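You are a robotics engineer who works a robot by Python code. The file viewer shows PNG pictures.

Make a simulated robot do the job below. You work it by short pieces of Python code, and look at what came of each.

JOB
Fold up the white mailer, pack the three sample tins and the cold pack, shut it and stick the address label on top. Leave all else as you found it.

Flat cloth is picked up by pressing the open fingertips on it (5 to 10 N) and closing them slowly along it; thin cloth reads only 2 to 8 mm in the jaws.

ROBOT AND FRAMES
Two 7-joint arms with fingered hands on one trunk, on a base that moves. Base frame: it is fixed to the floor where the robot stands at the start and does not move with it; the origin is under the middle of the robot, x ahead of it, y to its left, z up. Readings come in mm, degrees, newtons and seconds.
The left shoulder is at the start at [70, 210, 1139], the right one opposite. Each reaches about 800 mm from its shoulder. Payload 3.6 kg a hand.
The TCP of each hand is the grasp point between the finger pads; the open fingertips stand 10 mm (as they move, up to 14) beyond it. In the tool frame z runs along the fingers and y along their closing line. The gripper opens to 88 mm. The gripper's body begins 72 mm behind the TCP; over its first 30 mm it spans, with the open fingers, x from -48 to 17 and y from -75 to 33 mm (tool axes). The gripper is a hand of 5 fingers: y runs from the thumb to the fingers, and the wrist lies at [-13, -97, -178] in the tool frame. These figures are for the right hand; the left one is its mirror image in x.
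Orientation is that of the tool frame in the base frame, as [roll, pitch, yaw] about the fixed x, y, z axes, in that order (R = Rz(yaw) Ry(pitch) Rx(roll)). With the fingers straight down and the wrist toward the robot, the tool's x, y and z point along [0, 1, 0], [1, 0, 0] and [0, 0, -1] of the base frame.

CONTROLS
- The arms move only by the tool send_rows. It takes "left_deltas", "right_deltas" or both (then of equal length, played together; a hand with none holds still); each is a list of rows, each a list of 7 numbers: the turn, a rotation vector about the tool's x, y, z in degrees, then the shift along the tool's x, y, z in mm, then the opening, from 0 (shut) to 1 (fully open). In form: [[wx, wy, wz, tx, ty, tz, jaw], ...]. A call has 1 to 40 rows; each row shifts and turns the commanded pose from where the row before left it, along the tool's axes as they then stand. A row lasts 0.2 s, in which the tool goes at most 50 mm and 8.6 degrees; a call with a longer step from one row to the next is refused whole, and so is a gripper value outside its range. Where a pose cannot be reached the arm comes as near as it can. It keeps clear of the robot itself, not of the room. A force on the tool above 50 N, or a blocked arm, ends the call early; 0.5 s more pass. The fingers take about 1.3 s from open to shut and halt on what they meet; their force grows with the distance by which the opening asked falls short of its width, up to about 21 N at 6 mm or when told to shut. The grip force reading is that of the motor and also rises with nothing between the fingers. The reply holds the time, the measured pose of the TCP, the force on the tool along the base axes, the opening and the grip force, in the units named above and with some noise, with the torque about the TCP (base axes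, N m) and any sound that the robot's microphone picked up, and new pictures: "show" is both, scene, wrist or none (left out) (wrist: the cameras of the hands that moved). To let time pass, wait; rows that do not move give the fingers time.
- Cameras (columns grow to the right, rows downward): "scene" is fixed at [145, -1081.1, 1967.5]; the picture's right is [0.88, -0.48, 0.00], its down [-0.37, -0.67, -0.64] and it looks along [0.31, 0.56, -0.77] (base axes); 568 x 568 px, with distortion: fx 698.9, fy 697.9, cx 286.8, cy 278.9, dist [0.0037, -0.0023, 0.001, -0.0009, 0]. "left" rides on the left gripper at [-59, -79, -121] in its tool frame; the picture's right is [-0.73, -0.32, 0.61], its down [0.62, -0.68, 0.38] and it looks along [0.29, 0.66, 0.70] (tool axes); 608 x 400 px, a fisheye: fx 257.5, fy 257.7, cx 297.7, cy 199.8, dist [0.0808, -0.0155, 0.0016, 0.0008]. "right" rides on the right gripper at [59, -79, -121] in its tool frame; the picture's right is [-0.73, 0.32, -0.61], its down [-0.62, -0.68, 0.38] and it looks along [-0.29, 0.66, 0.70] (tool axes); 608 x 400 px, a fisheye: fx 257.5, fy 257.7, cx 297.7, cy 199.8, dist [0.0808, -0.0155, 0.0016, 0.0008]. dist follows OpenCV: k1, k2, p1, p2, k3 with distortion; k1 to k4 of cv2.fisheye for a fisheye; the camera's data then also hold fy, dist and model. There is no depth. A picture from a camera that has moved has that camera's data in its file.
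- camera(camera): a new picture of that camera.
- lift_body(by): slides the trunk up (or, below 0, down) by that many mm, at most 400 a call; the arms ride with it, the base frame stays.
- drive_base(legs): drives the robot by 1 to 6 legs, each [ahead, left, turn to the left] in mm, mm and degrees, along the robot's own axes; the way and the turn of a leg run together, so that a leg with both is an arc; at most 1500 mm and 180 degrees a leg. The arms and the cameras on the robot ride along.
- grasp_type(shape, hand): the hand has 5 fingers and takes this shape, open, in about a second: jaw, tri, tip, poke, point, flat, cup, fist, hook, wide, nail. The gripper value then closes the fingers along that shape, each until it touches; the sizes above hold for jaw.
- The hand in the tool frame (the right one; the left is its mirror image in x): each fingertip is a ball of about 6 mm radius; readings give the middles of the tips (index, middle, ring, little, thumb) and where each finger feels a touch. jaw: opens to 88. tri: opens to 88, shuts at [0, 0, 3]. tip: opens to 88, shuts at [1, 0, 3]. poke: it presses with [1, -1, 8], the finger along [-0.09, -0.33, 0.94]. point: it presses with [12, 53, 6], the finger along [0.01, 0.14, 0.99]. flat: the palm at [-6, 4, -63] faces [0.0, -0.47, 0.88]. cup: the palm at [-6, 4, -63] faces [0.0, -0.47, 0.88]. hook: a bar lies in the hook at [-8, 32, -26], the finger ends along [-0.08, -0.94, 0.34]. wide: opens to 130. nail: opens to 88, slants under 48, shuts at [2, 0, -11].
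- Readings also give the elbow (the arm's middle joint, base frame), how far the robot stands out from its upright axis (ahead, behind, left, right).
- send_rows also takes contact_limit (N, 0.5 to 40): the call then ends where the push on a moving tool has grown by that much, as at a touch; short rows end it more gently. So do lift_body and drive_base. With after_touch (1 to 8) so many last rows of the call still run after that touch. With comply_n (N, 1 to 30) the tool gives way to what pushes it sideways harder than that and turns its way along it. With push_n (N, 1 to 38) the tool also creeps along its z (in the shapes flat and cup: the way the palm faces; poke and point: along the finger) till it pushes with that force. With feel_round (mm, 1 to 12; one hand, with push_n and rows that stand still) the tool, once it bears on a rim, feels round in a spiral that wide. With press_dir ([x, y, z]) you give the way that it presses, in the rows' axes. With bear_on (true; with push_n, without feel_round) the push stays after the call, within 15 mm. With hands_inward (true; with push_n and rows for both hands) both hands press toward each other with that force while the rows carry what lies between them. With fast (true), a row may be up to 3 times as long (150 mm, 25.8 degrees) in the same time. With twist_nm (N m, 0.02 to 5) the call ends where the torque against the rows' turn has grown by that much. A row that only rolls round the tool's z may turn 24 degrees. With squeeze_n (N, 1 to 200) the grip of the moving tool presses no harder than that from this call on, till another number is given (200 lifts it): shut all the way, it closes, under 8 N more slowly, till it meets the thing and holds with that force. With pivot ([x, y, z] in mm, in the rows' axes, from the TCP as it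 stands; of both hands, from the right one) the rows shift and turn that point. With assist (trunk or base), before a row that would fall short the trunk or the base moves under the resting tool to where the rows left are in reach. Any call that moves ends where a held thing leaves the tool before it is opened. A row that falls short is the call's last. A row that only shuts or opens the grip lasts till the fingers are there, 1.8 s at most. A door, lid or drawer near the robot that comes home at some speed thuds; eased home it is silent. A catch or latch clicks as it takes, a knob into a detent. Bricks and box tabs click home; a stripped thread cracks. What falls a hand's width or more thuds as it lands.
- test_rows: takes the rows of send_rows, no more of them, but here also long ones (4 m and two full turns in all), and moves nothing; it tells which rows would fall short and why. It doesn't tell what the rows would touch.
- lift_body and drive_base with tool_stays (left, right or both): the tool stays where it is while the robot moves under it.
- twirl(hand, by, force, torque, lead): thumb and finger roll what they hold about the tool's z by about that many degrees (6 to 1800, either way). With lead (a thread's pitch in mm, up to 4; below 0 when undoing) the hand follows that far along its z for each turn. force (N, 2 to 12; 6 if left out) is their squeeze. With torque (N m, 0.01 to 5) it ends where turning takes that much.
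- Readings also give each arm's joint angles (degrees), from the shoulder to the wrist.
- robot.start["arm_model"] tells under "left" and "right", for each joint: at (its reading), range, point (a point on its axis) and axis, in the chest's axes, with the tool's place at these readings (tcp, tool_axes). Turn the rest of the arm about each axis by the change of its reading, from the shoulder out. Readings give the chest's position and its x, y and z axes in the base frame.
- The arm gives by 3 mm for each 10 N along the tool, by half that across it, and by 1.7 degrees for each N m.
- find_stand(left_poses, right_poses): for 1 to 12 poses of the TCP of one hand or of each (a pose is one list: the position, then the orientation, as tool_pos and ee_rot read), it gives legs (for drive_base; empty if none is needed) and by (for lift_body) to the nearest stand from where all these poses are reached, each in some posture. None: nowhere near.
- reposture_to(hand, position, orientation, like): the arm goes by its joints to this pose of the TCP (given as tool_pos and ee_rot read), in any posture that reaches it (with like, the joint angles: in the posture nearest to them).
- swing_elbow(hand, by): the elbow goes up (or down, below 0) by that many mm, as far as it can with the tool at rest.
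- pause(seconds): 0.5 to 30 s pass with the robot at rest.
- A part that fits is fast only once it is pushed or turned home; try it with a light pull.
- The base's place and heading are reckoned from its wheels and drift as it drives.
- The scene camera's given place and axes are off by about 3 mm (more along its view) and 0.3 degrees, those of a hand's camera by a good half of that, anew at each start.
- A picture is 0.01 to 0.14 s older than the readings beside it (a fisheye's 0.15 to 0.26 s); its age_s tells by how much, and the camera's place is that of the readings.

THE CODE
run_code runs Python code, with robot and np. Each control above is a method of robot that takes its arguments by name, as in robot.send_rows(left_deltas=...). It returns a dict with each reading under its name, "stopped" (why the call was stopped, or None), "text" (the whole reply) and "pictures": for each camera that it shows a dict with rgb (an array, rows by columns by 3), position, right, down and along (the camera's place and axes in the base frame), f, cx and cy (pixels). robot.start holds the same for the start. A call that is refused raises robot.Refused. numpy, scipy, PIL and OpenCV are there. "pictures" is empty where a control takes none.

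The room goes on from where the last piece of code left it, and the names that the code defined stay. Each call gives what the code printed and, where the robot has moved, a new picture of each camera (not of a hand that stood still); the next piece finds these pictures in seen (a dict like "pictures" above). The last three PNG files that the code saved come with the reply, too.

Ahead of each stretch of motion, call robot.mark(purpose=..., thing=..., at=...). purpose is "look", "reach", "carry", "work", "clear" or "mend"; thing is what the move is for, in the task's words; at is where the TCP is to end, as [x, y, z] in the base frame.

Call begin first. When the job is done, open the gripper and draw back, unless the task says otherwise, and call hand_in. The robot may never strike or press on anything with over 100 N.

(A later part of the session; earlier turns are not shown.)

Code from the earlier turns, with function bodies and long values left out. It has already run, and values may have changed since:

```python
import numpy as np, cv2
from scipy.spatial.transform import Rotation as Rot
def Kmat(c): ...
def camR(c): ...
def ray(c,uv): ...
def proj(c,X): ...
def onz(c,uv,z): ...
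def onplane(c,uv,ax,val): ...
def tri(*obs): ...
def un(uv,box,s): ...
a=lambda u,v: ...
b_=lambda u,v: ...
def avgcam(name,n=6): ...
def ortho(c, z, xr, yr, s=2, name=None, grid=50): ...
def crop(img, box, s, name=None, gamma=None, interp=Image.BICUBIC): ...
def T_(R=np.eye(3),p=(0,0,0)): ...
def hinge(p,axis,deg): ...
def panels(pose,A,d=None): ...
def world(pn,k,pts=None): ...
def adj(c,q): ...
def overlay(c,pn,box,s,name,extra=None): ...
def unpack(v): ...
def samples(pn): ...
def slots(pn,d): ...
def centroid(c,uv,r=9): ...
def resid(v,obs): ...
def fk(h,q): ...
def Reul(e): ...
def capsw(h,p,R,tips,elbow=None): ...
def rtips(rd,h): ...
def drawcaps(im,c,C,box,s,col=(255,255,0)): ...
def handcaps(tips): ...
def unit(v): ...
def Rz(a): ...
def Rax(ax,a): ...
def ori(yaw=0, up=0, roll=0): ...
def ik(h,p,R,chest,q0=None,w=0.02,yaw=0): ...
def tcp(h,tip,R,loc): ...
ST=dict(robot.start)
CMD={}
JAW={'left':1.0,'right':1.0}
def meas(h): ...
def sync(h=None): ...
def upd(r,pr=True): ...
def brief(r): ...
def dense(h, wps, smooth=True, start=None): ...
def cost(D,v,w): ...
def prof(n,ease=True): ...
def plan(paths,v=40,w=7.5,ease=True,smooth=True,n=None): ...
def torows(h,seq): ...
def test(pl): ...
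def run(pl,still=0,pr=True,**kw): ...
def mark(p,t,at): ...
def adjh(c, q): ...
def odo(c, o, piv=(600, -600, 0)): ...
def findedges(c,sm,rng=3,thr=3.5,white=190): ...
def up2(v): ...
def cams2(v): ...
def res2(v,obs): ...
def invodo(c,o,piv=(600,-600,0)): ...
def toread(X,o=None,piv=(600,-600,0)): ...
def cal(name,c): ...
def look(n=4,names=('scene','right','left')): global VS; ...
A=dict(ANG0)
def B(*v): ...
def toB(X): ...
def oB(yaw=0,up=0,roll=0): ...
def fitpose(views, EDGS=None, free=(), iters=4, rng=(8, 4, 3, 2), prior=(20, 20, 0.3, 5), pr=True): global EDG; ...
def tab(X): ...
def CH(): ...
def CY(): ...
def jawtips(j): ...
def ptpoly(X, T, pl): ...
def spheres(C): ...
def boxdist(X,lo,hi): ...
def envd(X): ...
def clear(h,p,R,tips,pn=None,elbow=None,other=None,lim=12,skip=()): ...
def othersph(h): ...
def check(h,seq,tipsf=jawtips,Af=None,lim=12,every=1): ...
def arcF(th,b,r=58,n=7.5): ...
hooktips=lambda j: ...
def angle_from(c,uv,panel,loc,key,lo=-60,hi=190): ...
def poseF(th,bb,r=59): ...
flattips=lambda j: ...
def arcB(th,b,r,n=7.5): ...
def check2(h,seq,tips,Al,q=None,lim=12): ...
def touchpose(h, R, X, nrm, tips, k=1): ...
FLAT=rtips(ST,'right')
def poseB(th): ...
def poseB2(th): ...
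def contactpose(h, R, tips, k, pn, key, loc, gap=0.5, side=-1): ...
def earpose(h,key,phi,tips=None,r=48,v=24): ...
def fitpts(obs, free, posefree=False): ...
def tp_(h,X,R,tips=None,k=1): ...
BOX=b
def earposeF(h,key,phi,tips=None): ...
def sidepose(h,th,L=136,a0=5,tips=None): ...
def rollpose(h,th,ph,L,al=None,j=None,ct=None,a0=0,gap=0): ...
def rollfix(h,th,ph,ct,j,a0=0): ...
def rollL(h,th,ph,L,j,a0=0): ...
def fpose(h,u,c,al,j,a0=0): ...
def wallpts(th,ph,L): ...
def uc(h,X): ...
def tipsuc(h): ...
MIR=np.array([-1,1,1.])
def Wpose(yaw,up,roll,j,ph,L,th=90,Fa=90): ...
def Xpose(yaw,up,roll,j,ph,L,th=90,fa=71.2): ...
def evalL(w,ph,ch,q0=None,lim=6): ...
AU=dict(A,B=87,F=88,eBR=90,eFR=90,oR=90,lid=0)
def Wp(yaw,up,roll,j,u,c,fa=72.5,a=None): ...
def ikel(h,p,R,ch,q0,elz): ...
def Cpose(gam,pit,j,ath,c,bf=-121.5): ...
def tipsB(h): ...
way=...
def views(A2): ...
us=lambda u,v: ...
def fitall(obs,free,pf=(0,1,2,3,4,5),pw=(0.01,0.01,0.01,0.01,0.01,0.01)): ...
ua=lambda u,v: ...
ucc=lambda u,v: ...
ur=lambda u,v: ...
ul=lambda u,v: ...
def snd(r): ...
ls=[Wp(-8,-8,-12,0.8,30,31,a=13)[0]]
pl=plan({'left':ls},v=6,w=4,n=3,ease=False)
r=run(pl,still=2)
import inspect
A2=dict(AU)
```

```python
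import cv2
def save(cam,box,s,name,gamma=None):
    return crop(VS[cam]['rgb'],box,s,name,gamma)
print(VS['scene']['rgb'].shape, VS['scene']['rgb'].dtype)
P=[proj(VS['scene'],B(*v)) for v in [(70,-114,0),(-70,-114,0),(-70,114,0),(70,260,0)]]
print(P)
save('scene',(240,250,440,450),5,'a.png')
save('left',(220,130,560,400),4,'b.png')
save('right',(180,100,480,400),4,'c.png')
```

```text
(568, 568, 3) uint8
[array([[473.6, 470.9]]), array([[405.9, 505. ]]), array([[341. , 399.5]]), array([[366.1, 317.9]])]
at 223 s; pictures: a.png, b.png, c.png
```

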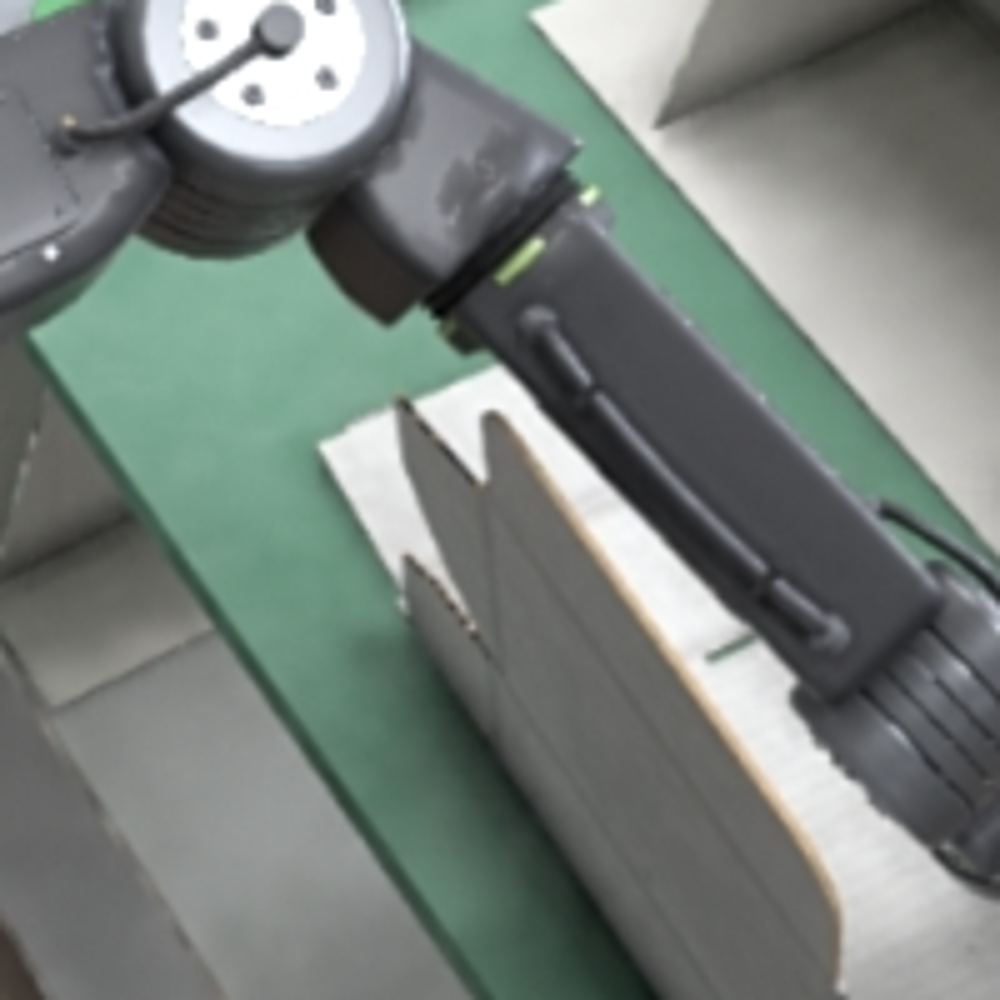

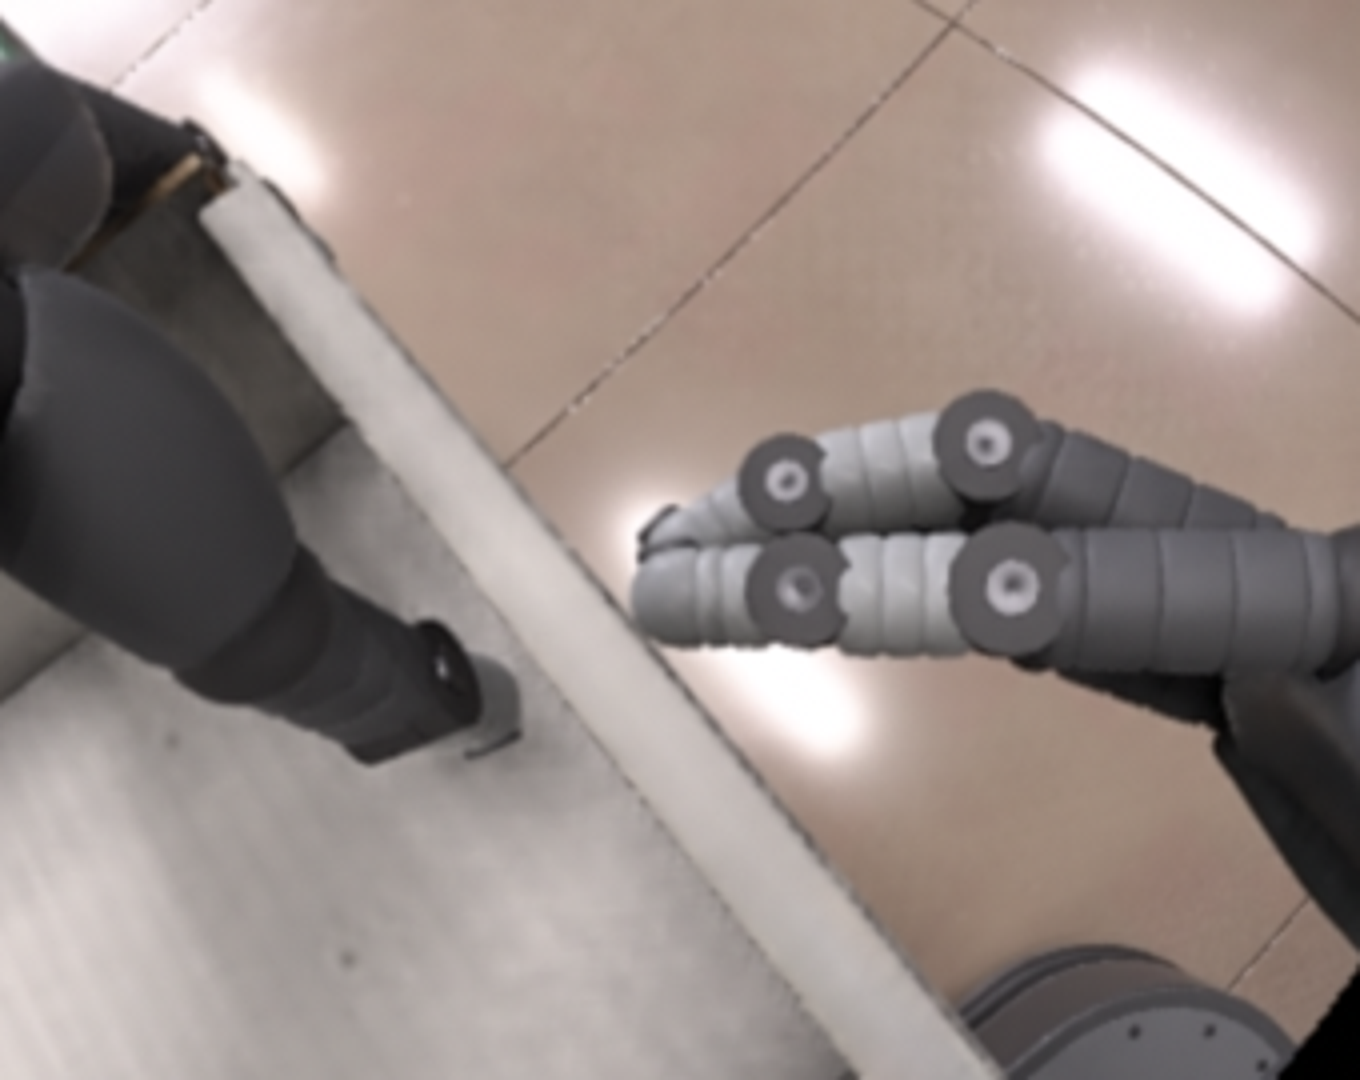

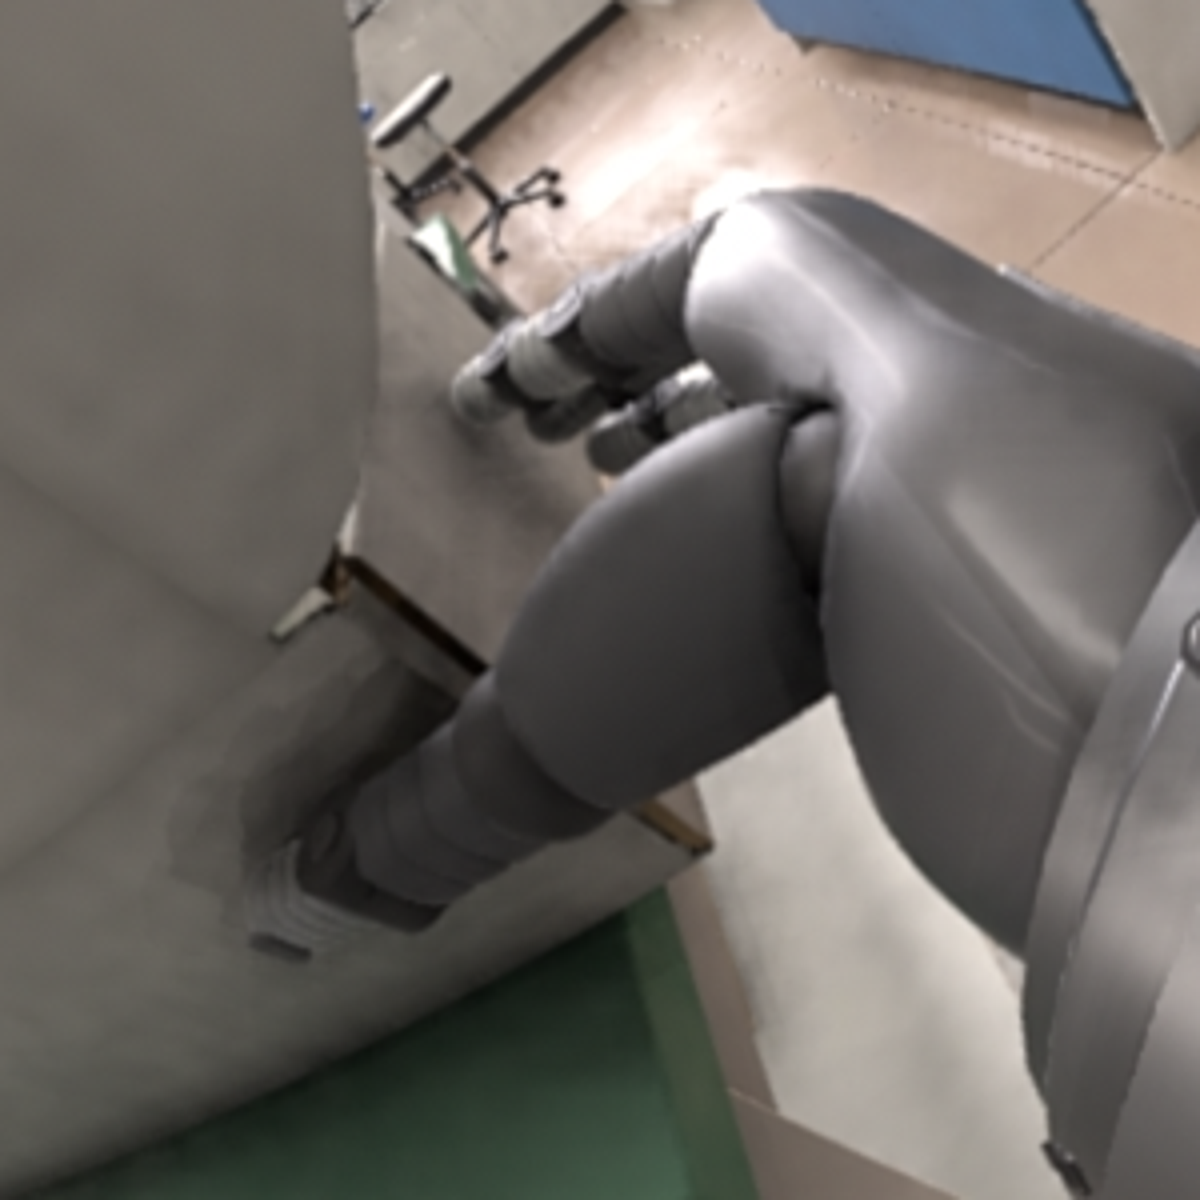

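```python
for k in VS: print(k, toB(np.array(VS[k]['position'])))
crop(VS['scene']['rgb'],(380,410,510,530),9,'a.png')
crop(VS['scene']['rgb'],(295,310,400,420),10,'b.png')
pn=panels(BOX,A2)
for k in pn:
    print(k, type(pn[k]), np.round(pn[k][-1],1).tolist() if isinstance(pn[k],(tuple,list)) else pn[k].keys())
```

```text
scene [-456.3 -448.9 1158.7]
right [-160.3 -162.1  112.7]
left [ -11.1 -112.5  169.6]
base <class 'tuple'> [[-69.9, -113.8], [69.9, -113.8], [69.9, 113.8], [-69.9, 113.8]]
F <class 'tuple'> [[69.9, -112.0], [141.1, -112.0], [141.1, 112.0], [69.9, 112.0]]
B <class 'tuple'> [[-69.9, -112.0], [-142.4, -112.0], [-142.4, 112.0], [-69.9, 112.0]]
lid <class 'tuple'> [[-142.4, -104.5], [-276.0, -104.5], [-276.0, 104.5], [-142.4, 104.5]]
tuck <class 'tuple'> [[-276.0, -99.6], [-322.2, -99.6], [-336.2, -93.6], [-342.2, -79.6], [-342.2, 79.6], [-336.2, 93.6], [-322.2, 99.6], [-276.0, 99.6]]
eFL <class 'tuple'> [[72.4, 112.0], [72.4, 176.6], [123.5, 176.6], [138.0, 149.3], [138.0, 112.0]]
eBL <class 'tuple'> [[-72.4, 112.0], [-72.4, 176.6], [-123.5, 176.6], [-138.0, 149.3], [-138.0, 112.0]]
oL <class 'tuple'> [[-70.0, 113.8], [-70.0, 186.6], [70.0, 186.6], [70.0, 113.8]]
sL <class 'tuple'> [[-65.8, 186.6], [-65.8, 193.1], [65.8, 193.1], [65.8, 186.6]]
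iL <class 'tuple'> [[-65.8, 193.1], [-63.1, 263.4], [63.1, 263.4], [65.8, 193.1]]
dL <class 'tuple'> [[-144.4, 104.5], [-147.4, 120.5], [-159.4, 138.5], [-178.4, 154.5], [-200.4, 167.8], [-246.4, 167.8], [-269.0, 104.5]]
eFR <class 'tuple'> [[72.4, -112.0], [72.4, -176.6], [123.5, -176.6], [138.0, -149.3], [138.0, -112.0]]
eBR <class 'tuple'> [[-72.4, -112.0], [-72.4, -176.6], [-123.5, -176.6], [-138.0, -149.3], [-138.0, -112.0]]
oR <class 'tuple'> [[-70.0, -113.8], [-70.0, -186.6], [70.0, -186.6], [70.0, -113.8]]
sR <class 'tuple'> [[-65.8, -186.6], [-65.8, -193.1], [65.8, -193.1], [65.8, -186.6]]
iR <class 'tuple'> [[-65.8, -193.1], [-63.1, -263.4], [63.1, -263.4], [65.8, -193.1]]
dR <class 'tuple'> [[-144.4, -104.5], [-147.4, -120.5], [-159.4, -138.5], [-178.4, -154.5], [-200.4, -167.8], [-246.4, -167.8], [-269.0, -104.5]]
at 223 s; pictures: a.png, b.png
```

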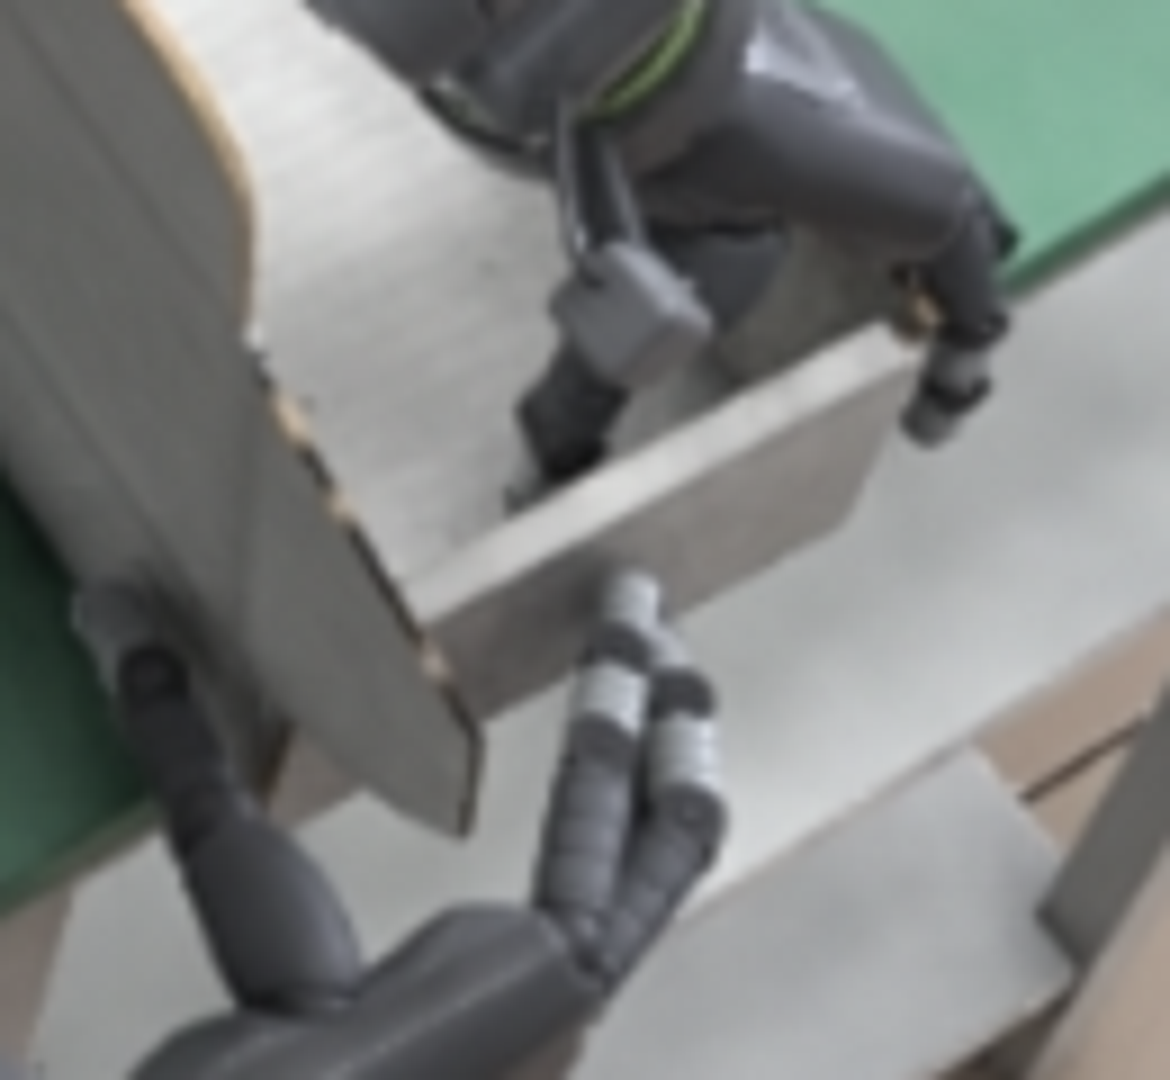

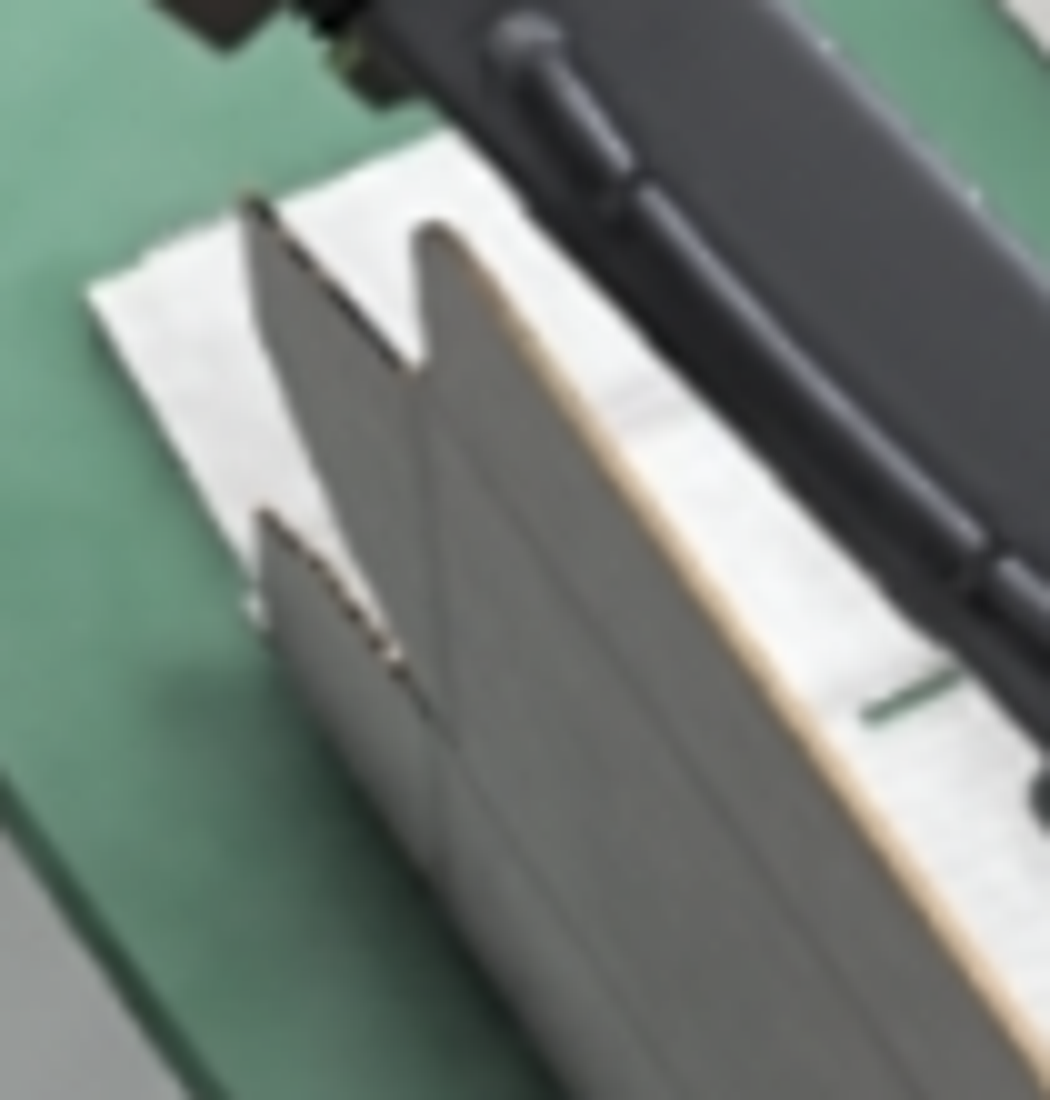

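```python
S,Rc,Lc=VS['scene'],VS['right'],VS['left']
obs=[(S,un((922,345),(380,410),9),'oR',(70,-186.6)),
(S,un((843,525),(380,410),9),'oR',(70,-113.8)),
(S,un((882,322),(380,410),9),'sR',(65.8,-193.1)),
(S,un((481,735),(380,410),9),'dR',(-246.4,-167.8)),
(S,un((465,835),(380,410),9),'dR',(-200.4,-167.8)),
(S,un((85,293),(295,310),10),'iL',(-63.1,263.4)),
(S,un((250,195),(295,310),10),'dL',(-246.4,167.8)),
(S,un((263,512),(295,310),10),'eBL',(-123.5,176.6)),
(S,un((866,718),(295,310),10),'base',(22,108.9)),
(Rc,un((708,850),(180,100),4),'base',(-69.9,-113.8)),
(Rc,un((352,555),(180,100),4),'oR',(-70,-186.6)),
(Lc,un((200,213),(220,130),4),'sR',(65.8,-193.1)),
]
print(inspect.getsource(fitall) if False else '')
import dis
try:
    out=fitall(obs,dict(B=86,lid=0,oR=90,sR=85),pf=(0,1,3))
    print(out)
except Exception as e:
    import traceback; traceback.print_exc()
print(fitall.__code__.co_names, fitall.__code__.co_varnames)
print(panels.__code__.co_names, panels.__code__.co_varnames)
```

```text
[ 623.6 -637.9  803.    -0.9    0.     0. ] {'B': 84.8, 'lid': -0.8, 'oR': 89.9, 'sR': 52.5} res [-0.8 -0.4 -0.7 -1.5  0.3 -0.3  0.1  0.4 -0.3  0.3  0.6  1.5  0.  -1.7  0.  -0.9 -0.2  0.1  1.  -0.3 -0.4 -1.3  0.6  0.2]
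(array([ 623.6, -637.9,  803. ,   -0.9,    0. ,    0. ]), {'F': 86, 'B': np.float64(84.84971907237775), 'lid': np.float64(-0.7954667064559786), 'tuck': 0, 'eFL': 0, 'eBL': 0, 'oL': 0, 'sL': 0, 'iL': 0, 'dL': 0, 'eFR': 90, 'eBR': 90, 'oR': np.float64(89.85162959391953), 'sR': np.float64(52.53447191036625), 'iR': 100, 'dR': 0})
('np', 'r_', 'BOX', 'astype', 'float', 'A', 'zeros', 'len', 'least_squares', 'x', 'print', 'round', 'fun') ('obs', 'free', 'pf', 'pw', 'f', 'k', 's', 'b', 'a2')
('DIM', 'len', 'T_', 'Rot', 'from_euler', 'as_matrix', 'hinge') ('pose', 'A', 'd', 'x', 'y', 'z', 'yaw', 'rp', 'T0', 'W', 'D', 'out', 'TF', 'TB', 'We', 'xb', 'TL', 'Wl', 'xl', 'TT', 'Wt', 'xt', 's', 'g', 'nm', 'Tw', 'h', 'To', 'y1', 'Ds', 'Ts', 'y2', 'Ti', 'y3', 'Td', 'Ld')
at 223 s; pictures: none, as the robot has not moved
```

```python
BOX=np.array([623.6,-637.9,803,-0.9])
A.update(F=85,B=85,lid=-1,oR=90,sR=70,iR=110)
print(A)
names=[k for k,v in globals().items() if not k.startswith('_') and not inspect.ismodule(v)]
print(len(names), names)
print(JAW, {h:(CMD[h][0]) for h in CMD})
for c in capsw('right',np.zeros(3),np.eye(3),jawtips(0.1)): print(c)
for c in capsw('right',np.zeros(3),np.eye(3),jawtips(1.0)): print(c)
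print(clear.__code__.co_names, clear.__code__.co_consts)
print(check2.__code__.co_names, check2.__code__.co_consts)
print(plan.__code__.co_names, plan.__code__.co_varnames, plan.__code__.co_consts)
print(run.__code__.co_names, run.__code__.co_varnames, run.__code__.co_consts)
print(robot.start['arm_model']['right'])
```

```text
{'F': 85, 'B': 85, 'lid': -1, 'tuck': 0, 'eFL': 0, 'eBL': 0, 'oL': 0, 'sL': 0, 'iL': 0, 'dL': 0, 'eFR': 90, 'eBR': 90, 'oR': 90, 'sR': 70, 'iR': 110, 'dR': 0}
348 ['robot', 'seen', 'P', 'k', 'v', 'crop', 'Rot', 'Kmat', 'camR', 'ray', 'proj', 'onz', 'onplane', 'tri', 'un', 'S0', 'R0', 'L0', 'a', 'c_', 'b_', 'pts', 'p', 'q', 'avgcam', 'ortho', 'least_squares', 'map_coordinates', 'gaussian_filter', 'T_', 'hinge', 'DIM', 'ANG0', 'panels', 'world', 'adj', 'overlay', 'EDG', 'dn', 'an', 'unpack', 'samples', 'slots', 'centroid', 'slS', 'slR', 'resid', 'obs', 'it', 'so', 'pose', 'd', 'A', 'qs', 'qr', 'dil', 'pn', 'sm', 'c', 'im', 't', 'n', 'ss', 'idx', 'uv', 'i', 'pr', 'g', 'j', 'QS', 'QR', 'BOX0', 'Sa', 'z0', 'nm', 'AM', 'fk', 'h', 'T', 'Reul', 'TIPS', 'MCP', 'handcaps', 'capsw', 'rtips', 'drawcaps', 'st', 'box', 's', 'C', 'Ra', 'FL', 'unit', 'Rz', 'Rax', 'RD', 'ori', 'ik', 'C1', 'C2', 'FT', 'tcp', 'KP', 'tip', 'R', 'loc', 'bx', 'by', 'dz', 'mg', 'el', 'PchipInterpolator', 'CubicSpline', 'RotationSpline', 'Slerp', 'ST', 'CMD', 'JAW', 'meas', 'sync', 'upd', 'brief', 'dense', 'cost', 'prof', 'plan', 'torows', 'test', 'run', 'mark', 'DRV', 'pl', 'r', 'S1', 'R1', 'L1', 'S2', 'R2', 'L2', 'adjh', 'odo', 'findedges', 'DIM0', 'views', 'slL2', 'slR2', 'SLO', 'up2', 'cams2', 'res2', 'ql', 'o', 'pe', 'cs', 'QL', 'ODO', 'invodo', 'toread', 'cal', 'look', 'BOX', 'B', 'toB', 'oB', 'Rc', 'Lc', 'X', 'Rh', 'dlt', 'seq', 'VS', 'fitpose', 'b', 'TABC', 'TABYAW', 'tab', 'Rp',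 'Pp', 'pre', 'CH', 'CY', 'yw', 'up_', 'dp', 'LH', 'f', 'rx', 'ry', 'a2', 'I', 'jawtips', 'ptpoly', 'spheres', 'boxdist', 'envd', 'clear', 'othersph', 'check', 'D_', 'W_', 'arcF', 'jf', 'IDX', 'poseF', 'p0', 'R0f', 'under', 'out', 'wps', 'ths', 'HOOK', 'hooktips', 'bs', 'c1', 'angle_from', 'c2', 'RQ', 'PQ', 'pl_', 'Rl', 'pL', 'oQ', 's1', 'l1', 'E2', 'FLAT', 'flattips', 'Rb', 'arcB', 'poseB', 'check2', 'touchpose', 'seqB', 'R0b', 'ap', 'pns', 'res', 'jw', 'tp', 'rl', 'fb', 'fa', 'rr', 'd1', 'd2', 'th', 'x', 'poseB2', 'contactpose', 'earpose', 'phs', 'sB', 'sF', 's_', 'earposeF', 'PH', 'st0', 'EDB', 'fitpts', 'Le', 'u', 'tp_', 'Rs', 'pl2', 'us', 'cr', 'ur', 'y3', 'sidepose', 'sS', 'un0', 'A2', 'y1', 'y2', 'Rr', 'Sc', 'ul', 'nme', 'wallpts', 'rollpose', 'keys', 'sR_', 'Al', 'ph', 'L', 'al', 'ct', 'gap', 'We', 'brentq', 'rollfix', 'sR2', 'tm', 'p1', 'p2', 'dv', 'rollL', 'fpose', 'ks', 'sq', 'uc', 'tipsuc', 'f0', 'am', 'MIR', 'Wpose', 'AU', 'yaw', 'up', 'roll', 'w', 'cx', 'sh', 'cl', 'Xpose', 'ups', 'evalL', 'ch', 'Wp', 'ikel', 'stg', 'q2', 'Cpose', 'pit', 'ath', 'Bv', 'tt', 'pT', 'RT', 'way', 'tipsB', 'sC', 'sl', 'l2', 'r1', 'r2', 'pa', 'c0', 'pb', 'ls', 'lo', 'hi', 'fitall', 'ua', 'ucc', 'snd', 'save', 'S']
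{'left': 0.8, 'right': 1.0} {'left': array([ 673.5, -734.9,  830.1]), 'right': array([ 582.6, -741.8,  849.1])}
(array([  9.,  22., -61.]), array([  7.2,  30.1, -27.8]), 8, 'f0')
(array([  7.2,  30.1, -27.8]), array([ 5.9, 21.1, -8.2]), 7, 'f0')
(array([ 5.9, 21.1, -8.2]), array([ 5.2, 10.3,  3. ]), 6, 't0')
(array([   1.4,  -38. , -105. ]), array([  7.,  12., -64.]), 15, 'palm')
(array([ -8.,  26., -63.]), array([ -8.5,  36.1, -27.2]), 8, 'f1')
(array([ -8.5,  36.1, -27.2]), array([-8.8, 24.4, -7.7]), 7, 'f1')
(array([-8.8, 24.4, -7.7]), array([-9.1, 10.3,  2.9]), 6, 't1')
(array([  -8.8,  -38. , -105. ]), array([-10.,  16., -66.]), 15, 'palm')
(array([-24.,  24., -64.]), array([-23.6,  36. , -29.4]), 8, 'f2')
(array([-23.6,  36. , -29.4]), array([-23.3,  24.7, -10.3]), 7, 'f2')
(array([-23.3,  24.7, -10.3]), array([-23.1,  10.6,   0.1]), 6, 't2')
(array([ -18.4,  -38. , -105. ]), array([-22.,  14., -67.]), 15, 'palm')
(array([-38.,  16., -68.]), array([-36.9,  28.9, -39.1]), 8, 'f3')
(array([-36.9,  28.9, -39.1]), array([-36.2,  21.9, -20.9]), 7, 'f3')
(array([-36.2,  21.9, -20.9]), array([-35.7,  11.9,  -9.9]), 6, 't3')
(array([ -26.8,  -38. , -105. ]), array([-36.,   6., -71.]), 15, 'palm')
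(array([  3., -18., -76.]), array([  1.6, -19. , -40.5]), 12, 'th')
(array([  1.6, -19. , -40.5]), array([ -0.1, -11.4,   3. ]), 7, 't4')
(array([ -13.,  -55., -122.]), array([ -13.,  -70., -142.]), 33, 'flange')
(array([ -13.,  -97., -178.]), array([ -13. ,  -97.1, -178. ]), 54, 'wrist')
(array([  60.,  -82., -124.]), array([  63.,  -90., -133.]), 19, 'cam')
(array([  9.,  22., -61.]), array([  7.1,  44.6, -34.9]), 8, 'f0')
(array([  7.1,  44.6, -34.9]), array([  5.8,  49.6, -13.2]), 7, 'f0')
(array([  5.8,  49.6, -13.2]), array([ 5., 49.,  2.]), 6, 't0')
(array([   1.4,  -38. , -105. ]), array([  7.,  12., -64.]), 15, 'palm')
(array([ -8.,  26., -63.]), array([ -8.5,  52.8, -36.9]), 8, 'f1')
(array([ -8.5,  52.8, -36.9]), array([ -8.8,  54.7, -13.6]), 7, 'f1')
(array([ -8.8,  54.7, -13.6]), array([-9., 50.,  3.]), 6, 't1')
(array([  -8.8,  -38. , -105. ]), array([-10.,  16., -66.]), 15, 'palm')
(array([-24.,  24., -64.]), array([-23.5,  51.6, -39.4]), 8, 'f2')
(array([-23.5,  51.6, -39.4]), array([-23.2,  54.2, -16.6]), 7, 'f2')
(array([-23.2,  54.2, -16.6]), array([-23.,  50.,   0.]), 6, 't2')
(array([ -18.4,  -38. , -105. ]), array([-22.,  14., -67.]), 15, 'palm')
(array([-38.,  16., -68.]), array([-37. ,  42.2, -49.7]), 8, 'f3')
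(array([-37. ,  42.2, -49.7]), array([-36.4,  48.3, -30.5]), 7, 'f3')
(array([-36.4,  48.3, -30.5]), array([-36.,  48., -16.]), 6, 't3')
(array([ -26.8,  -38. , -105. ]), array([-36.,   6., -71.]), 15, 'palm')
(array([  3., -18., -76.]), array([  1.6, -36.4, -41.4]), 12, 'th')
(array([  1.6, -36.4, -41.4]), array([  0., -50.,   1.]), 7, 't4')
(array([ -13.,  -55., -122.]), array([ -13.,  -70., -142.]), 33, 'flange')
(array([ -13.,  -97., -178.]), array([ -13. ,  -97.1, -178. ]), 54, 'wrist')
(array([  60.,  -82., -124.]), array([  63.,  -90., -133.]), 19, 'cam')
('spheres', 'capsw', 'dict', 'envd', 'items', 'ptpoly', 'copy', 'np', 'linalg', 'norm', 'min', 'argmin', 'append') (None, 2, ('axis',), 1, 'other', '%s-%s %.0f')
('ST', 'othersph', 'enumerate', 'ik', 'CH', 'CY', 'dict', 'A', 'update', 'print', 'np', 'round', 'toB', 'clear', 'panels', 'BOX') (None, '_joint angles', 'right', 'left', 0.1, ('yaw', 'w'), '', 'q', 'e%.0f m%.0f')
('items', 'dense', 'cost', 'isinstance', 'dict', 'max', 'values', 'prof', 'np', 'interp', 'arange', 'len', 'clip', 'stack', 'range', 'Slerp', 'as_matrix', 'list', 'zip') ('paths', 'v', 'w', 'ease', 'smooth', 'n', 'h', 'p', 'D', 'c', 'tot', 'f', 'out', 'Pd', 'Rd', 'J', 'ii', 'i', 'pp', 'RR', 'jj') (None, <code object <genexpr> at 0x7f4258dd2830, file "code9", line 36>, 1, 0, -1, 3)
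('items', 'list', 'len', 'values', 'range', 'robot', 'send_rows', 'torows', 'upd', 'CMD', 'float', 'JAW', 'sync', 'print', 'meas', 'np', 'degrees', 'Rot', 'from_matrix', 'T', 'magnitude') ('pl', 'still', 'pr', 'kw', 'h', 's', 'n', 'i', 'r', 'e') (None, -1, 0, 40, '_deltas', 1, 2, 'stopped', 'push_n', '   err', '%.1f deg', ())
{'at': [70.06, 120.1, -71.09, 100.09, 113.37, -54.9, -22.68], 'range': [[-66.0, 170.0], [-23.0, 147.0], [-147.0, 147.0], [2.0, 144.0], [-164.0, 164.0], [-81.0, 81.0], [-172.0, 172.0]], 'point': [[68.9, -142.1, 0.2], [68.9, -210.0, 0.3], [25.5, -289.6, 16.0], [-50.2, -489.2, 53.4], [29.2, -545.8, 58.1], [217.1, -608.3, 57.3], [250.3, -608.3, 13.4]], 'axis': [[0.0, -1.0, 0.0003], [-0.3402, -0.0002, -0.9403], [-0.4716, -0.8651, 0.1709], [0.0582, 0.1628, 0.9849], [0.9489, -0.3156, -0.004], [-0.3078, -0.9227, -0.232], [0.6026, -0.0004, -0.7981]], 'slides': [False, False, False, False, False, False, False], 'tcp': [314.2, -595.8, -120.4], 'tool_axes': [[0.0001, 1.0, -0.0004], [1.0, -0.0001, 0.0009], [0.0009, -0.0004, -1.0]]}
at 223 s; pictures: none, as the robot has not moved
```

```python
RBm=lambda: Rot.from_euler('z',BOX[3],degrees=True).as_matrix()
def show(seq):
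    for e in seq:
        p,R=e[0],e[1]
        Rb=RBm().T@R
        print(np.round(toB(p),1),'y',np.round(Rb[:,1],2),'z',np.round(Rb[:,2],2), e[2:] )
for nm in ['way','sC','sS','sF','sB','sq']:
    print(nm)
    try: show(globals()[nm])
    except Exception as e: print('err',e,globals()[nm])
print(FLAT, MIR)
print(CH,CY)
for h in ['left','right']:
    print(h, ST[h+'_joint angles'], ST[h+'_elbow'])
print(ST['text'])
```

```text
way
[  -2.8 -122.3   74.2] y [0.  0.8 0.7] z [ 0.   0.7 -0.8] (0.66,)
[ -19.9 -164.7   80. ] y [0.3 0.6 0.7] z [ 0.   0.8 -0.6] (1.0,)
[ -60.7 -188.5   58. ] y [0.8 0.  0.6] z [ 0.2  0.9 -0.3] (1.0,)
[ -87.1 -159.8   44.1] y [ 0.9 -0.5  0.1] z [ 0.5  0.9 -0.1] (1.0,)
[ -77.5 -108.1   46.1] y [ 0.9 -0.5  0. ] z [ 0.5  0.9 -0.1] (1.0,)
sC
err matmul: Input operand 1 does not have enough dimensions (has 0, gufunc core with signature (n?,k),(k,m?)->(n?,m?) requires 1) (array([ 544.4, -744.7,  849.1]), array([[ 0. ,  0.9,  0.5],
       [ 0.1, -0.5,  0.9],
       [ 1. ,  0. , -0.1]]), 1.0)
sS
[ -28.  -271.3  -93.3] y [0.3 0.4 0.9] z [ 0.6  0.7 -0.5] (1.0,)
[ -28.8 -274.9  -68.3] y [0.3 0.4 0.8] z [ 0.5  0.7 -0.5] (1.0,)
[ -29.  -274.4  -43.7] y [0.3 0.5 0.8] z [ 0.4  0.7 -0.6] (1.0,)
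[ -28.5 -269.4  -17.9] y [0.3 0.5 0.8] z [ 0.4  0.7 -0.6] (1.0,)
[ -27.4 -260.     5.7] y [0.3 0.6 0.8] z [ 0.3  0.7 -0.6] (1.0,)
[ -25.  -246.8   26.2] y [0.2 0.6 0.8] z [ 0.3  0.7 -0.7] (1.0,)
[ -21.6 -230.1   43. ] y [0.2 0.7 0.7] z [ 0.2  0.7 -0.7] (1.0,)
[ -17.4 -210.7   55.5] y [0.1 0.7 0.7] z [ 0.1  0.7 -0.7] (1.0,)
[ -13.1 -191.4   62.9] y [0.1 0.7 0.7] z [ 0.1  0.7 -0.7] (1.0,)
sF
[  82.1 -257.4   -1. ] y [0.1 1.  0.1] z [ 0.   0.1 -1. ] (1.0,)
[  59.1 -261.7    7.1] y [0.1 1.  0. ] z [ 0.  0. -1.] (1.0,)
[  36.7 -258.    15.3] y [ 0.1  1.  -0.1] z [-0.  -0.1 -1. ] (1.0,)
[  17.  -246.4   23.2] y [ 0.1  1.  -0.1] z [-0.  -0.1 -1. ] (1.0,)
[   3.3 -228.8   30.3] y [ 0.2  1.  -0.2] z [-0.  -0.2 -1. ] (1.0,)
[  -3.  -211.2   36.4] y [ 0.2  0.9 -0.3] z [-0.1 -0.3 -1. ] (1.0,)
[ -12.3 -192.7   39.9] y [ 0.3  0.9 -0.3] z [-0.1 -0.3 -0.9] (1.0,)
[ -15.8 -175.1   42.5] y [ 0.3  0.9 -0.4] z [-0.1 -0.3 -0.9] (1.0,)
[ -17.1 -163.4   44.2] y [ 0.4  0.8 -0.4] z [-0.2 -0.4 -0.9] (1.0,)
[ -17.2 -155.    45.3] y [ 0.4  0.8 -0.4] z [-0.2 -0.4 -0.9] (1.0,)
sB
[-168.  -206.   -18.1] y [0.7 0.7 0.2] z [ 0.2  0.2 -1. ] (1.0,)
[-142.9 -215.7  -13.7] y [0.6 0.7 0.2] z [ 0.2  0.2 -1. ] (1.0,)
[-117.9 -217.7   -9.7] y [0.5 0.8 0.2] z [ 0.1  0.2 -1. ] (1.0,)
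[ -97.3 -215.2   -6.9] y [0.4 0.9 0.2] z [ 0.1  0.2 -1. ] (1.0,)
[ -79.6 -208.8   -5.1] y [0.3 0.9 0.2] z [ 0.1  0.2 -1. ] (1.0,)
[ -65.2 -199.4   -4.2] y [0.2 0.9 0.2] z [ 0.1  0.2 -1. ] (1.0,)
[ -53.5 -186.6   -3.4] y [0.1 1.  0.2] z [ 0.   0.2 -1. ] (1.0,)
[ -46.  -175.3   -3.5] y [0.  1.  0.2] z [ 0.   0.2 -1. ] (1.0,)
[ -41.3 -165.1   -3.9] y [-0.1  1.   0.2] z [-0.   0.2 -1. ] (1.0,)
[ -39.4 -157.4   -4.7] y [-0.1  1.   0.2] z [-0.   0.2 -1. ] (1.0,)
sq
[  -3.9 -123.    92.6] y [0.  0.7 0.7] z [ 0.   0.7 -0.7] (0.66,)
[  -3.5 -110.5   86.6] y [0.  0.8 0.6] z [ 0.   0.6 -0.8] (0.66,)
[  -3.2 -102.2   74.8] y [0.  0.8 0.6] z [ 0.   0.6 -0.8] (0.66,)
[  -3.2 -100.1   65.3] y [0.  0.8 0.6] z [ 0.   0.6 -0.8] (0.66,)
[ -3.1 -99.6  53.3] y [0.  0.8 0.6] z [ 0.   0.6 -0.8] (0.66,)
[[  9.8  81.6 -20.8]
 [ -8.7  88.8 -16.8]
 [-27.4  81.9 -19.7]
 [-45.6  62.7 -29.9]
 [ 33.8  48.2 -39.4]] [-1.  1.  1.]
<function CH at 0x7f4258527100> <function CY at 0x7f42585274c0>
left [91.3, 11.7, -115.2, 82.2, 66.0, -44.0, 81.8] [488.9, -431.3, 1130.1]
right [5.7, 40.1, -49.2, 115.4, 121.5, 30.0, -3.3] [218.0, -1063.1, 891.4]
time_s: 222.6
left_tool_pos: [674.6, -736.1, 830.6]
left_ee_rot: [-172.1, 12.6, 81.1]
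left_force: [-0.1, -0.3, -0.6]
left_mean force: [-0.16, -0.2, -0.1]
left_torque: [0.01, 0.0, -0.05]
left_opening: 71.1
left_finger_force: 0.1
left_shape: jaw
left_fingertips: [[-5.1, 40.9, 3.7], [8.9, 40.6, 2.8], [23.0, 41.2, 0.1], [35.4, 41.0, -12.5], [-0.1, -41.9, 2.8]]
left_joint angles: [91.3, 11.7, -115.2, 82.2, 66.0, -44.0, 81.8]
left_elbow: [488.9, -431.3, 1130.1]
right_tool_pos: [582.8, -741.2, 848.4]
right_ee_rot: [176.5, -85.2, 63.0]
right_force: [-0.1, -0.1, 0.6]
right_mean force: [0.14, -0.44, 0.05]
right_torque: [0.01, 0.03, 0.04]
right_opening: 87.0
right_finger_force: 0.0
right_shape: jaw
right_fingertips: [[5.2, 46.0, 3.0], [-10.7, 50.7, 4.5], [-22.6, 50.9, -0.3], [-36.6, 48.1, -15.8], [0.0, -50.2, 0.6]]
right_joint angles: [5.7, 40.1, -49.2, 115.4, 121.5, 30.0, -3.3]
right_elbow: [218.0, -1063.1, 891.4]
left joints allow a turn about the tool's z of: [30.0, -70.0]
trunk travel left (down, up): [-675.0, 265.0]
robot x, y, heading: [107.6, -671.3, -0.6]
stands out: [632.0, 267.0, 319.0, 467.0]
chest position: [113.8, -672.0, 1137.5]
chest axes: [[0.9999, -0.016, -0.0026], [0.016, 0.9999, 0.0007], [0.0026, -0.0008, 1.0]]
at 223 s; pictures: none, as the robot has not moved
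```

```python
sync()
print(CMD['left'][0],CMD['right'][0],JAW)
BOXc=BOX.copy()
BOXn=np.array([598,-572,803,0.])
BOX=BOXn.copy()
for ph in [0,30,60,90,120,148]:
    for fn,key in [(earposeF,'eFL'),(earpose,'eBL')]:
        try:
            e=fn('left',key,ph); print(key,ph,end=' '); show([e])
        except Exception as ex: print(key,ph,'ERR',ex)
for th in [0,20,40,60,80]:
    print(th,end=' '); show([sidepose('left',th)])
BOX=BOXc.copy()
seqR=[(B(-86,-160,45),way[3][1],1.0),(B(-58,-190,62),way[2][1],1.0),(B(-18,-165,86),way[1][1],0.9),(B(2,-124,88),oB(90,32,0),0.7),(B(4,-110,62),oB(90,12,0),0.55),(B(4,-110,28),oB(90,0,0),0.5)]
check2('right',seqR,jawtips,[{}]*len(seqR),lim=14)
```

```text
[ 674.6 -736.1  830.6] [ 582.8 -741.2  848.4] {'left': 0.8, 'right': 1.0}
eFL 0 [ 87.9 251.1   0.5] y [ 0.  -1.   0.1] z [ 0.  -0.1 -1. ] (1.0,)
eBL 0 [-151.9  211.9  -15.3] y [ 0.7 -0.7  0.2] z [ 0.2 -0.2 -1. ] (1.0,)
eFL 30 [ 50.1 254.8  12.4] y [ 0.1 -1.  -0.1] z [-0.   0.1 -1. ] (1.0,)
eBL 30 [-108.8  221.7  -12.6] y [ 0.5 -0.8  0.2] z [ 0.1 -0.2 -1. ] (1.0,)
eFL 60 [ 17.3 236.5  24.1] y [ 0.1 -1.  -0.2] z [-0.   0.2 -1. ] (1.0,)
eBL 60 [-73.5 215.6 -10.8] y [ 0.3 -0.9  0.2] z [ 0.1 -0.2 -1. ] (1.0,)
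eFL 90 [  1.8 207.1  34.3] y [ 0.2 -0.9 -0.3] z [-0.1  0.3 -1. ] (1.0,)
eBL 90 [-48.2 200.1 -10. ] y [ 0.1 -1.   0.2] z [ 0.  -0.2 -1. ] (1.0,)
eFL 120 [-11.3 175.8  39.7] y [ 0.3 -0.9 -0.4] z [-0.1  0.3 -0.9] (1.0,)
eBL 120 [-31.5 178.2  -9.7] y [-0.  -1.   0.2] z [-0.  -0.2 -1. ] (1.0,)
eFL 148 [-13.7 148.6  43.9] y [ 0.4 -0.8 -0.4] z [-0.2  0.4 -0.9] (1.0,)
eBL 148 [-24.1 157.2 -10.2] y [-0.2 -1.   0.2] z [-0.  -0.2 -1. ] (1.0,)
0 [-20.2 267.9 -93.3] y [ 0.3 -0.4  0.9] z [ 0.5 -0.7 -0.5] (1.0,)
20 [-21.1 271.1 -43.7] y [ 0.3 -0.5  0.8] z [ 0.4 -0.7 -0.6] (1.0,)
40 [-20.2 258.6   1.6] y [ 0.2 -0.6  0.8] z [ 0.3 -0.7 -0.6] (1.0,)
60 [-16.1 233.   37.4] y [ 0.2 -0.7  0.7] z [ 0.2 -0.7 -0.7] (1.0,)
80 [ -9.5 197.5  59.7] y [ 0.1 -0.7  0.7] z [ 0.1 -0.7 -0.7] (1.0,)
0 {} [ -86. -160.   45.] q [ -4.  53. -46. 121. 104.  30.  16.] e0 m23 []
1 {} [ -58. -190.   62.] q [ 30.  65. -72. 104.  46.  35.  60.] e0 m40 []
2 {} [ -18. -165.   86.] q [ 62.  56. -89.  88.   1.  48.  75.] e0 m33 []
3 {} [   2. -124.   88.] q [ 78.  47. -99.  85. -19.  47.  84.] e0 m34 ['other-f2 0']
4 {} [   4. -110.   62.] q [  90.   39. -113.   87.  -37.   40.  105.] e0 m34 ['other-f3 -16']
5 {} [   4. -110.   28.] q [  93.   32. -119.   86.  -48.   38.  118.] e0 m28 ['eFR-palm 14', 'oR-th 8', 'sR-palm 3', 'iR-palm 3', 'other-f3 -14']
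at 223 s; pictures: none, as the robot has not moved
```

```python
def Bn(bx,*v):
    return np.array(bx[:3])+Rot.from_euler('z',bx[3],degrees=True).as_matrix()@np.array(v,float)
pL0,RL0=CMD['left']
seqL=[(pL0+np.array([0,2,45]),RL0,0.8),(pL0+np.array([3,35,92]),oB(-14,-6,-14),0.7),(Bn(BOXn,85,-10,128),oB(-45,5,-12),0.45),(Bn(BOXn,92,110,122),oB(-78,18,-4),0.25),(Bn(BOXn,92,182,104),oB(-90,28,0),0.15)]
seqR[-1]=(B(4,-110,31),oB(90,0,0),0.5)
pl=plan({'left':seqL,'right':seqR})
print(len(pl['left']))
print(test(pl))
def mind(pl,tl=None,tr=None,step=1,Aa=None,lim=10):
    pn=panels(BOX,dict(A,**(Aa or {})))
    n=len(list(pl.values())[0])
    for i in list(range(0,n,step))+[n-1]:
        sp={}
        o=''
        for h in ['left','right']:
            if h in pl: p,R,j=pl[h][i]
            else: p,R=CMD[h]; j=JAW[h]
            t=(tl if h=='left' else tr)
            tp=jawtips(j) if t is None else t
            sp[h]=spheres(capsw(h,p,R,tp))
            if h in pl: o+=' %s %s %s'%(h[0],np.round(toB(p)),clear(h,p,R,tp,pn,lim=lim))
        a,b=sp['left'],sp['right']
        try:
            d=(np.linalg.norm(a[0][:,None]-b[0][None],axis=2)-a[1][:,None]-b[1][None]).min()
        except Exception as e: d=-999
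        print(i,'hands %.0f'%d,o)
mind(pl)
```

```text
24
test 24 rows: left hand would fall short: row 23, 24 (row 23: joint 5, 6 at its end (1 is at the shoulder); short by 7.0 mm and 1.0 degrees; no clear posture reaches the last pose from here; it does with the base 100.0 mm ahead and 0.0 to the left; it does with the tool turned by [10.0, -10.0, 5.0] degrees about the base axes; with assist the robot looks for a place from which the rows are in reach)
left fingertips at the last pose, as now bent (base frame): [[683.0, -427.0, 925.0], [697.0, -427.0, 925.0], [711.0, -426.0, 928.0], [724.0, -421.0, 939.0], [689.0, -354.0, 887.0]]
right fingertips at the last pose, as now bent (base frame): [[621.0, -701.0, 832.0], [636.0, -697.0, 831.0], [649.0, -696.0, 835.
{'stopped': None, 'text': 'left hand would fall short: row 23, 24 (row 23: joint 5, 6 at its end (1 is at the shoulder); short by 7.0 mm and 1.0 degrees; no clear posture reaches the last pose from here; it does with the base 100.0 mm ahead and 0.0 to the left; it does with the tool turned by [10.0, -10.0, 5.0] degrees about the base axes; with assist the robot looks for a place from which the rows are in reach)\nleft fingertips at the last pose, as now bent (base frame): [[683.0, -427.0, 925.0], [697.0, -427.0, 925.0], [711.0, -426.0, 928.0], [724.0, -421.0, 939.0], [689.0, -354.0, 887.0]]\nright fingertips at the last pose, as now bent (base frame): [[621.0, -701.0, 832.0], [636.0, -697.0, 831.0], [649.0, -696.0, 835.0], [662.0, -700.0, 851.0], [624.0, -797.0, 834.0]]', 'left hand would fall short': 'row 23, 24 (row 23: joint 5, 6 at its end (1 is at the shoulder); short by 7.0 mm and 1.0 degrees; no clear posture reaches the last pose from here; it does with the base 100.0 mm ahead and 0.0 to the left; it does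 with the tool turned by [10.0, -10.0, 5.0] degrees about the base axes; with assist the robot looks for a place from which the rows are in reach)', 'left fingertips at the last pose, as now bent (base frame)': [[683.0, -427.0, 925.0], [697.0, -427.0, 925.0], [711.0, -426.0, 928.0], [724.0, -421.0, 939.0], [689.0, -354.0, 887.0]], 'right fingertips at the last pose, as now bent (base frame)': [[621.0, -701.0, 832.0], [636.0, -697.0, 831.0], [649.0, -696.0, 835.0], [662.0, -700.0, 851.0], [624.0, -797.0, 834.0]], 'pictures': {}}
0 hands 35  l [ 53. -97.  36.] ['F-palm 8', 'iR-t4 9'] r [ -49. -113.   45.] []
1 hands 62  l [ 53. -97.  55.] ['F-t0 9', 'iR-t4 9'] r [ -70. -133.   45.] []
2 hands 99  l [ 53. -94.  79.] ['F-t0 7', 'eFR-t0 9'] r [ -86. -161.   45.] []
3 hands 116  l [ 53. -84. 101.] [] r [ -84. -169.   46.] []
4 hands 137  l [ 55. -66. 118.] [] r [ -79. -176.   49.] []
5 hands 151  l [ 55. -52. 121.] [] r [ -74. -182.   53.] []
6 hands 164  l [ 56. -37. 123.] [] r [ -67. -187.   56.] []
7 hands 171  l [ 56. -20. 125.] [] r [ -61. -190.   60.] []
8 hands 178  l [ 57.  -3. 126.] [] r [ -55. -190.   64.] []
9 hands 185  l [ 57.  16. 127.] [] r [ -50. -188.   68.] []
10 hands 192  l [ 58.  34. 128.] [] r [ -44. -186.   72.] []
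11 hands 199  l [ 58.  51. 128.] [] r [ -38. -182.   76.] []
12 hands 203  l [ 59.  68. 128.] [] r [ -32. -178.   80.] []
13 hands 208  l [ 60.  84. 128.] [] r [ -27. -173.   83.] []
14 hands 213  l [ 61. 100. 127.] [] r [ -21. -167.   85.] []
15 hands 218  l [ 62. 116. 126.] [] r [ -14. -160.   87.] []
16 hands 216  l [ 63. 132. 125.] [] r [  -7. -146.   87.] []
17 hands 215  l [ 63. 147. 124.] [] r [  -0. -131.   88.] []
18 hands 218  l [ 64. 163. 123.] [] r [   2. -122.   87.] []
19 hands 227  l [ 64. 180. 122.] [] r [   3. -115.   80.] []
20 hands 244  l [ 63. 202. 118.] [] r [   4. -111.   68.] []
21 hands 264  l [ 63. 225. 112.] [] r [   4. -110.   53.] []
22 hands 280  l [ 63. 241. 107.] [] r [   4. -110.   38.] []
23 hands 288  l [ 62. 249. 104.] [] r [   4. -110.   31.] ['oR-th 9', 'sR-palm 6', 'iR-palm 6']
23 hands 288  l [ 62. 249. 104.] [] r [   4. -110.   31.] ['oR-th 9', 'sR-palm 6', 'iR-palm 6']
at 223 s; pictures: scene
```

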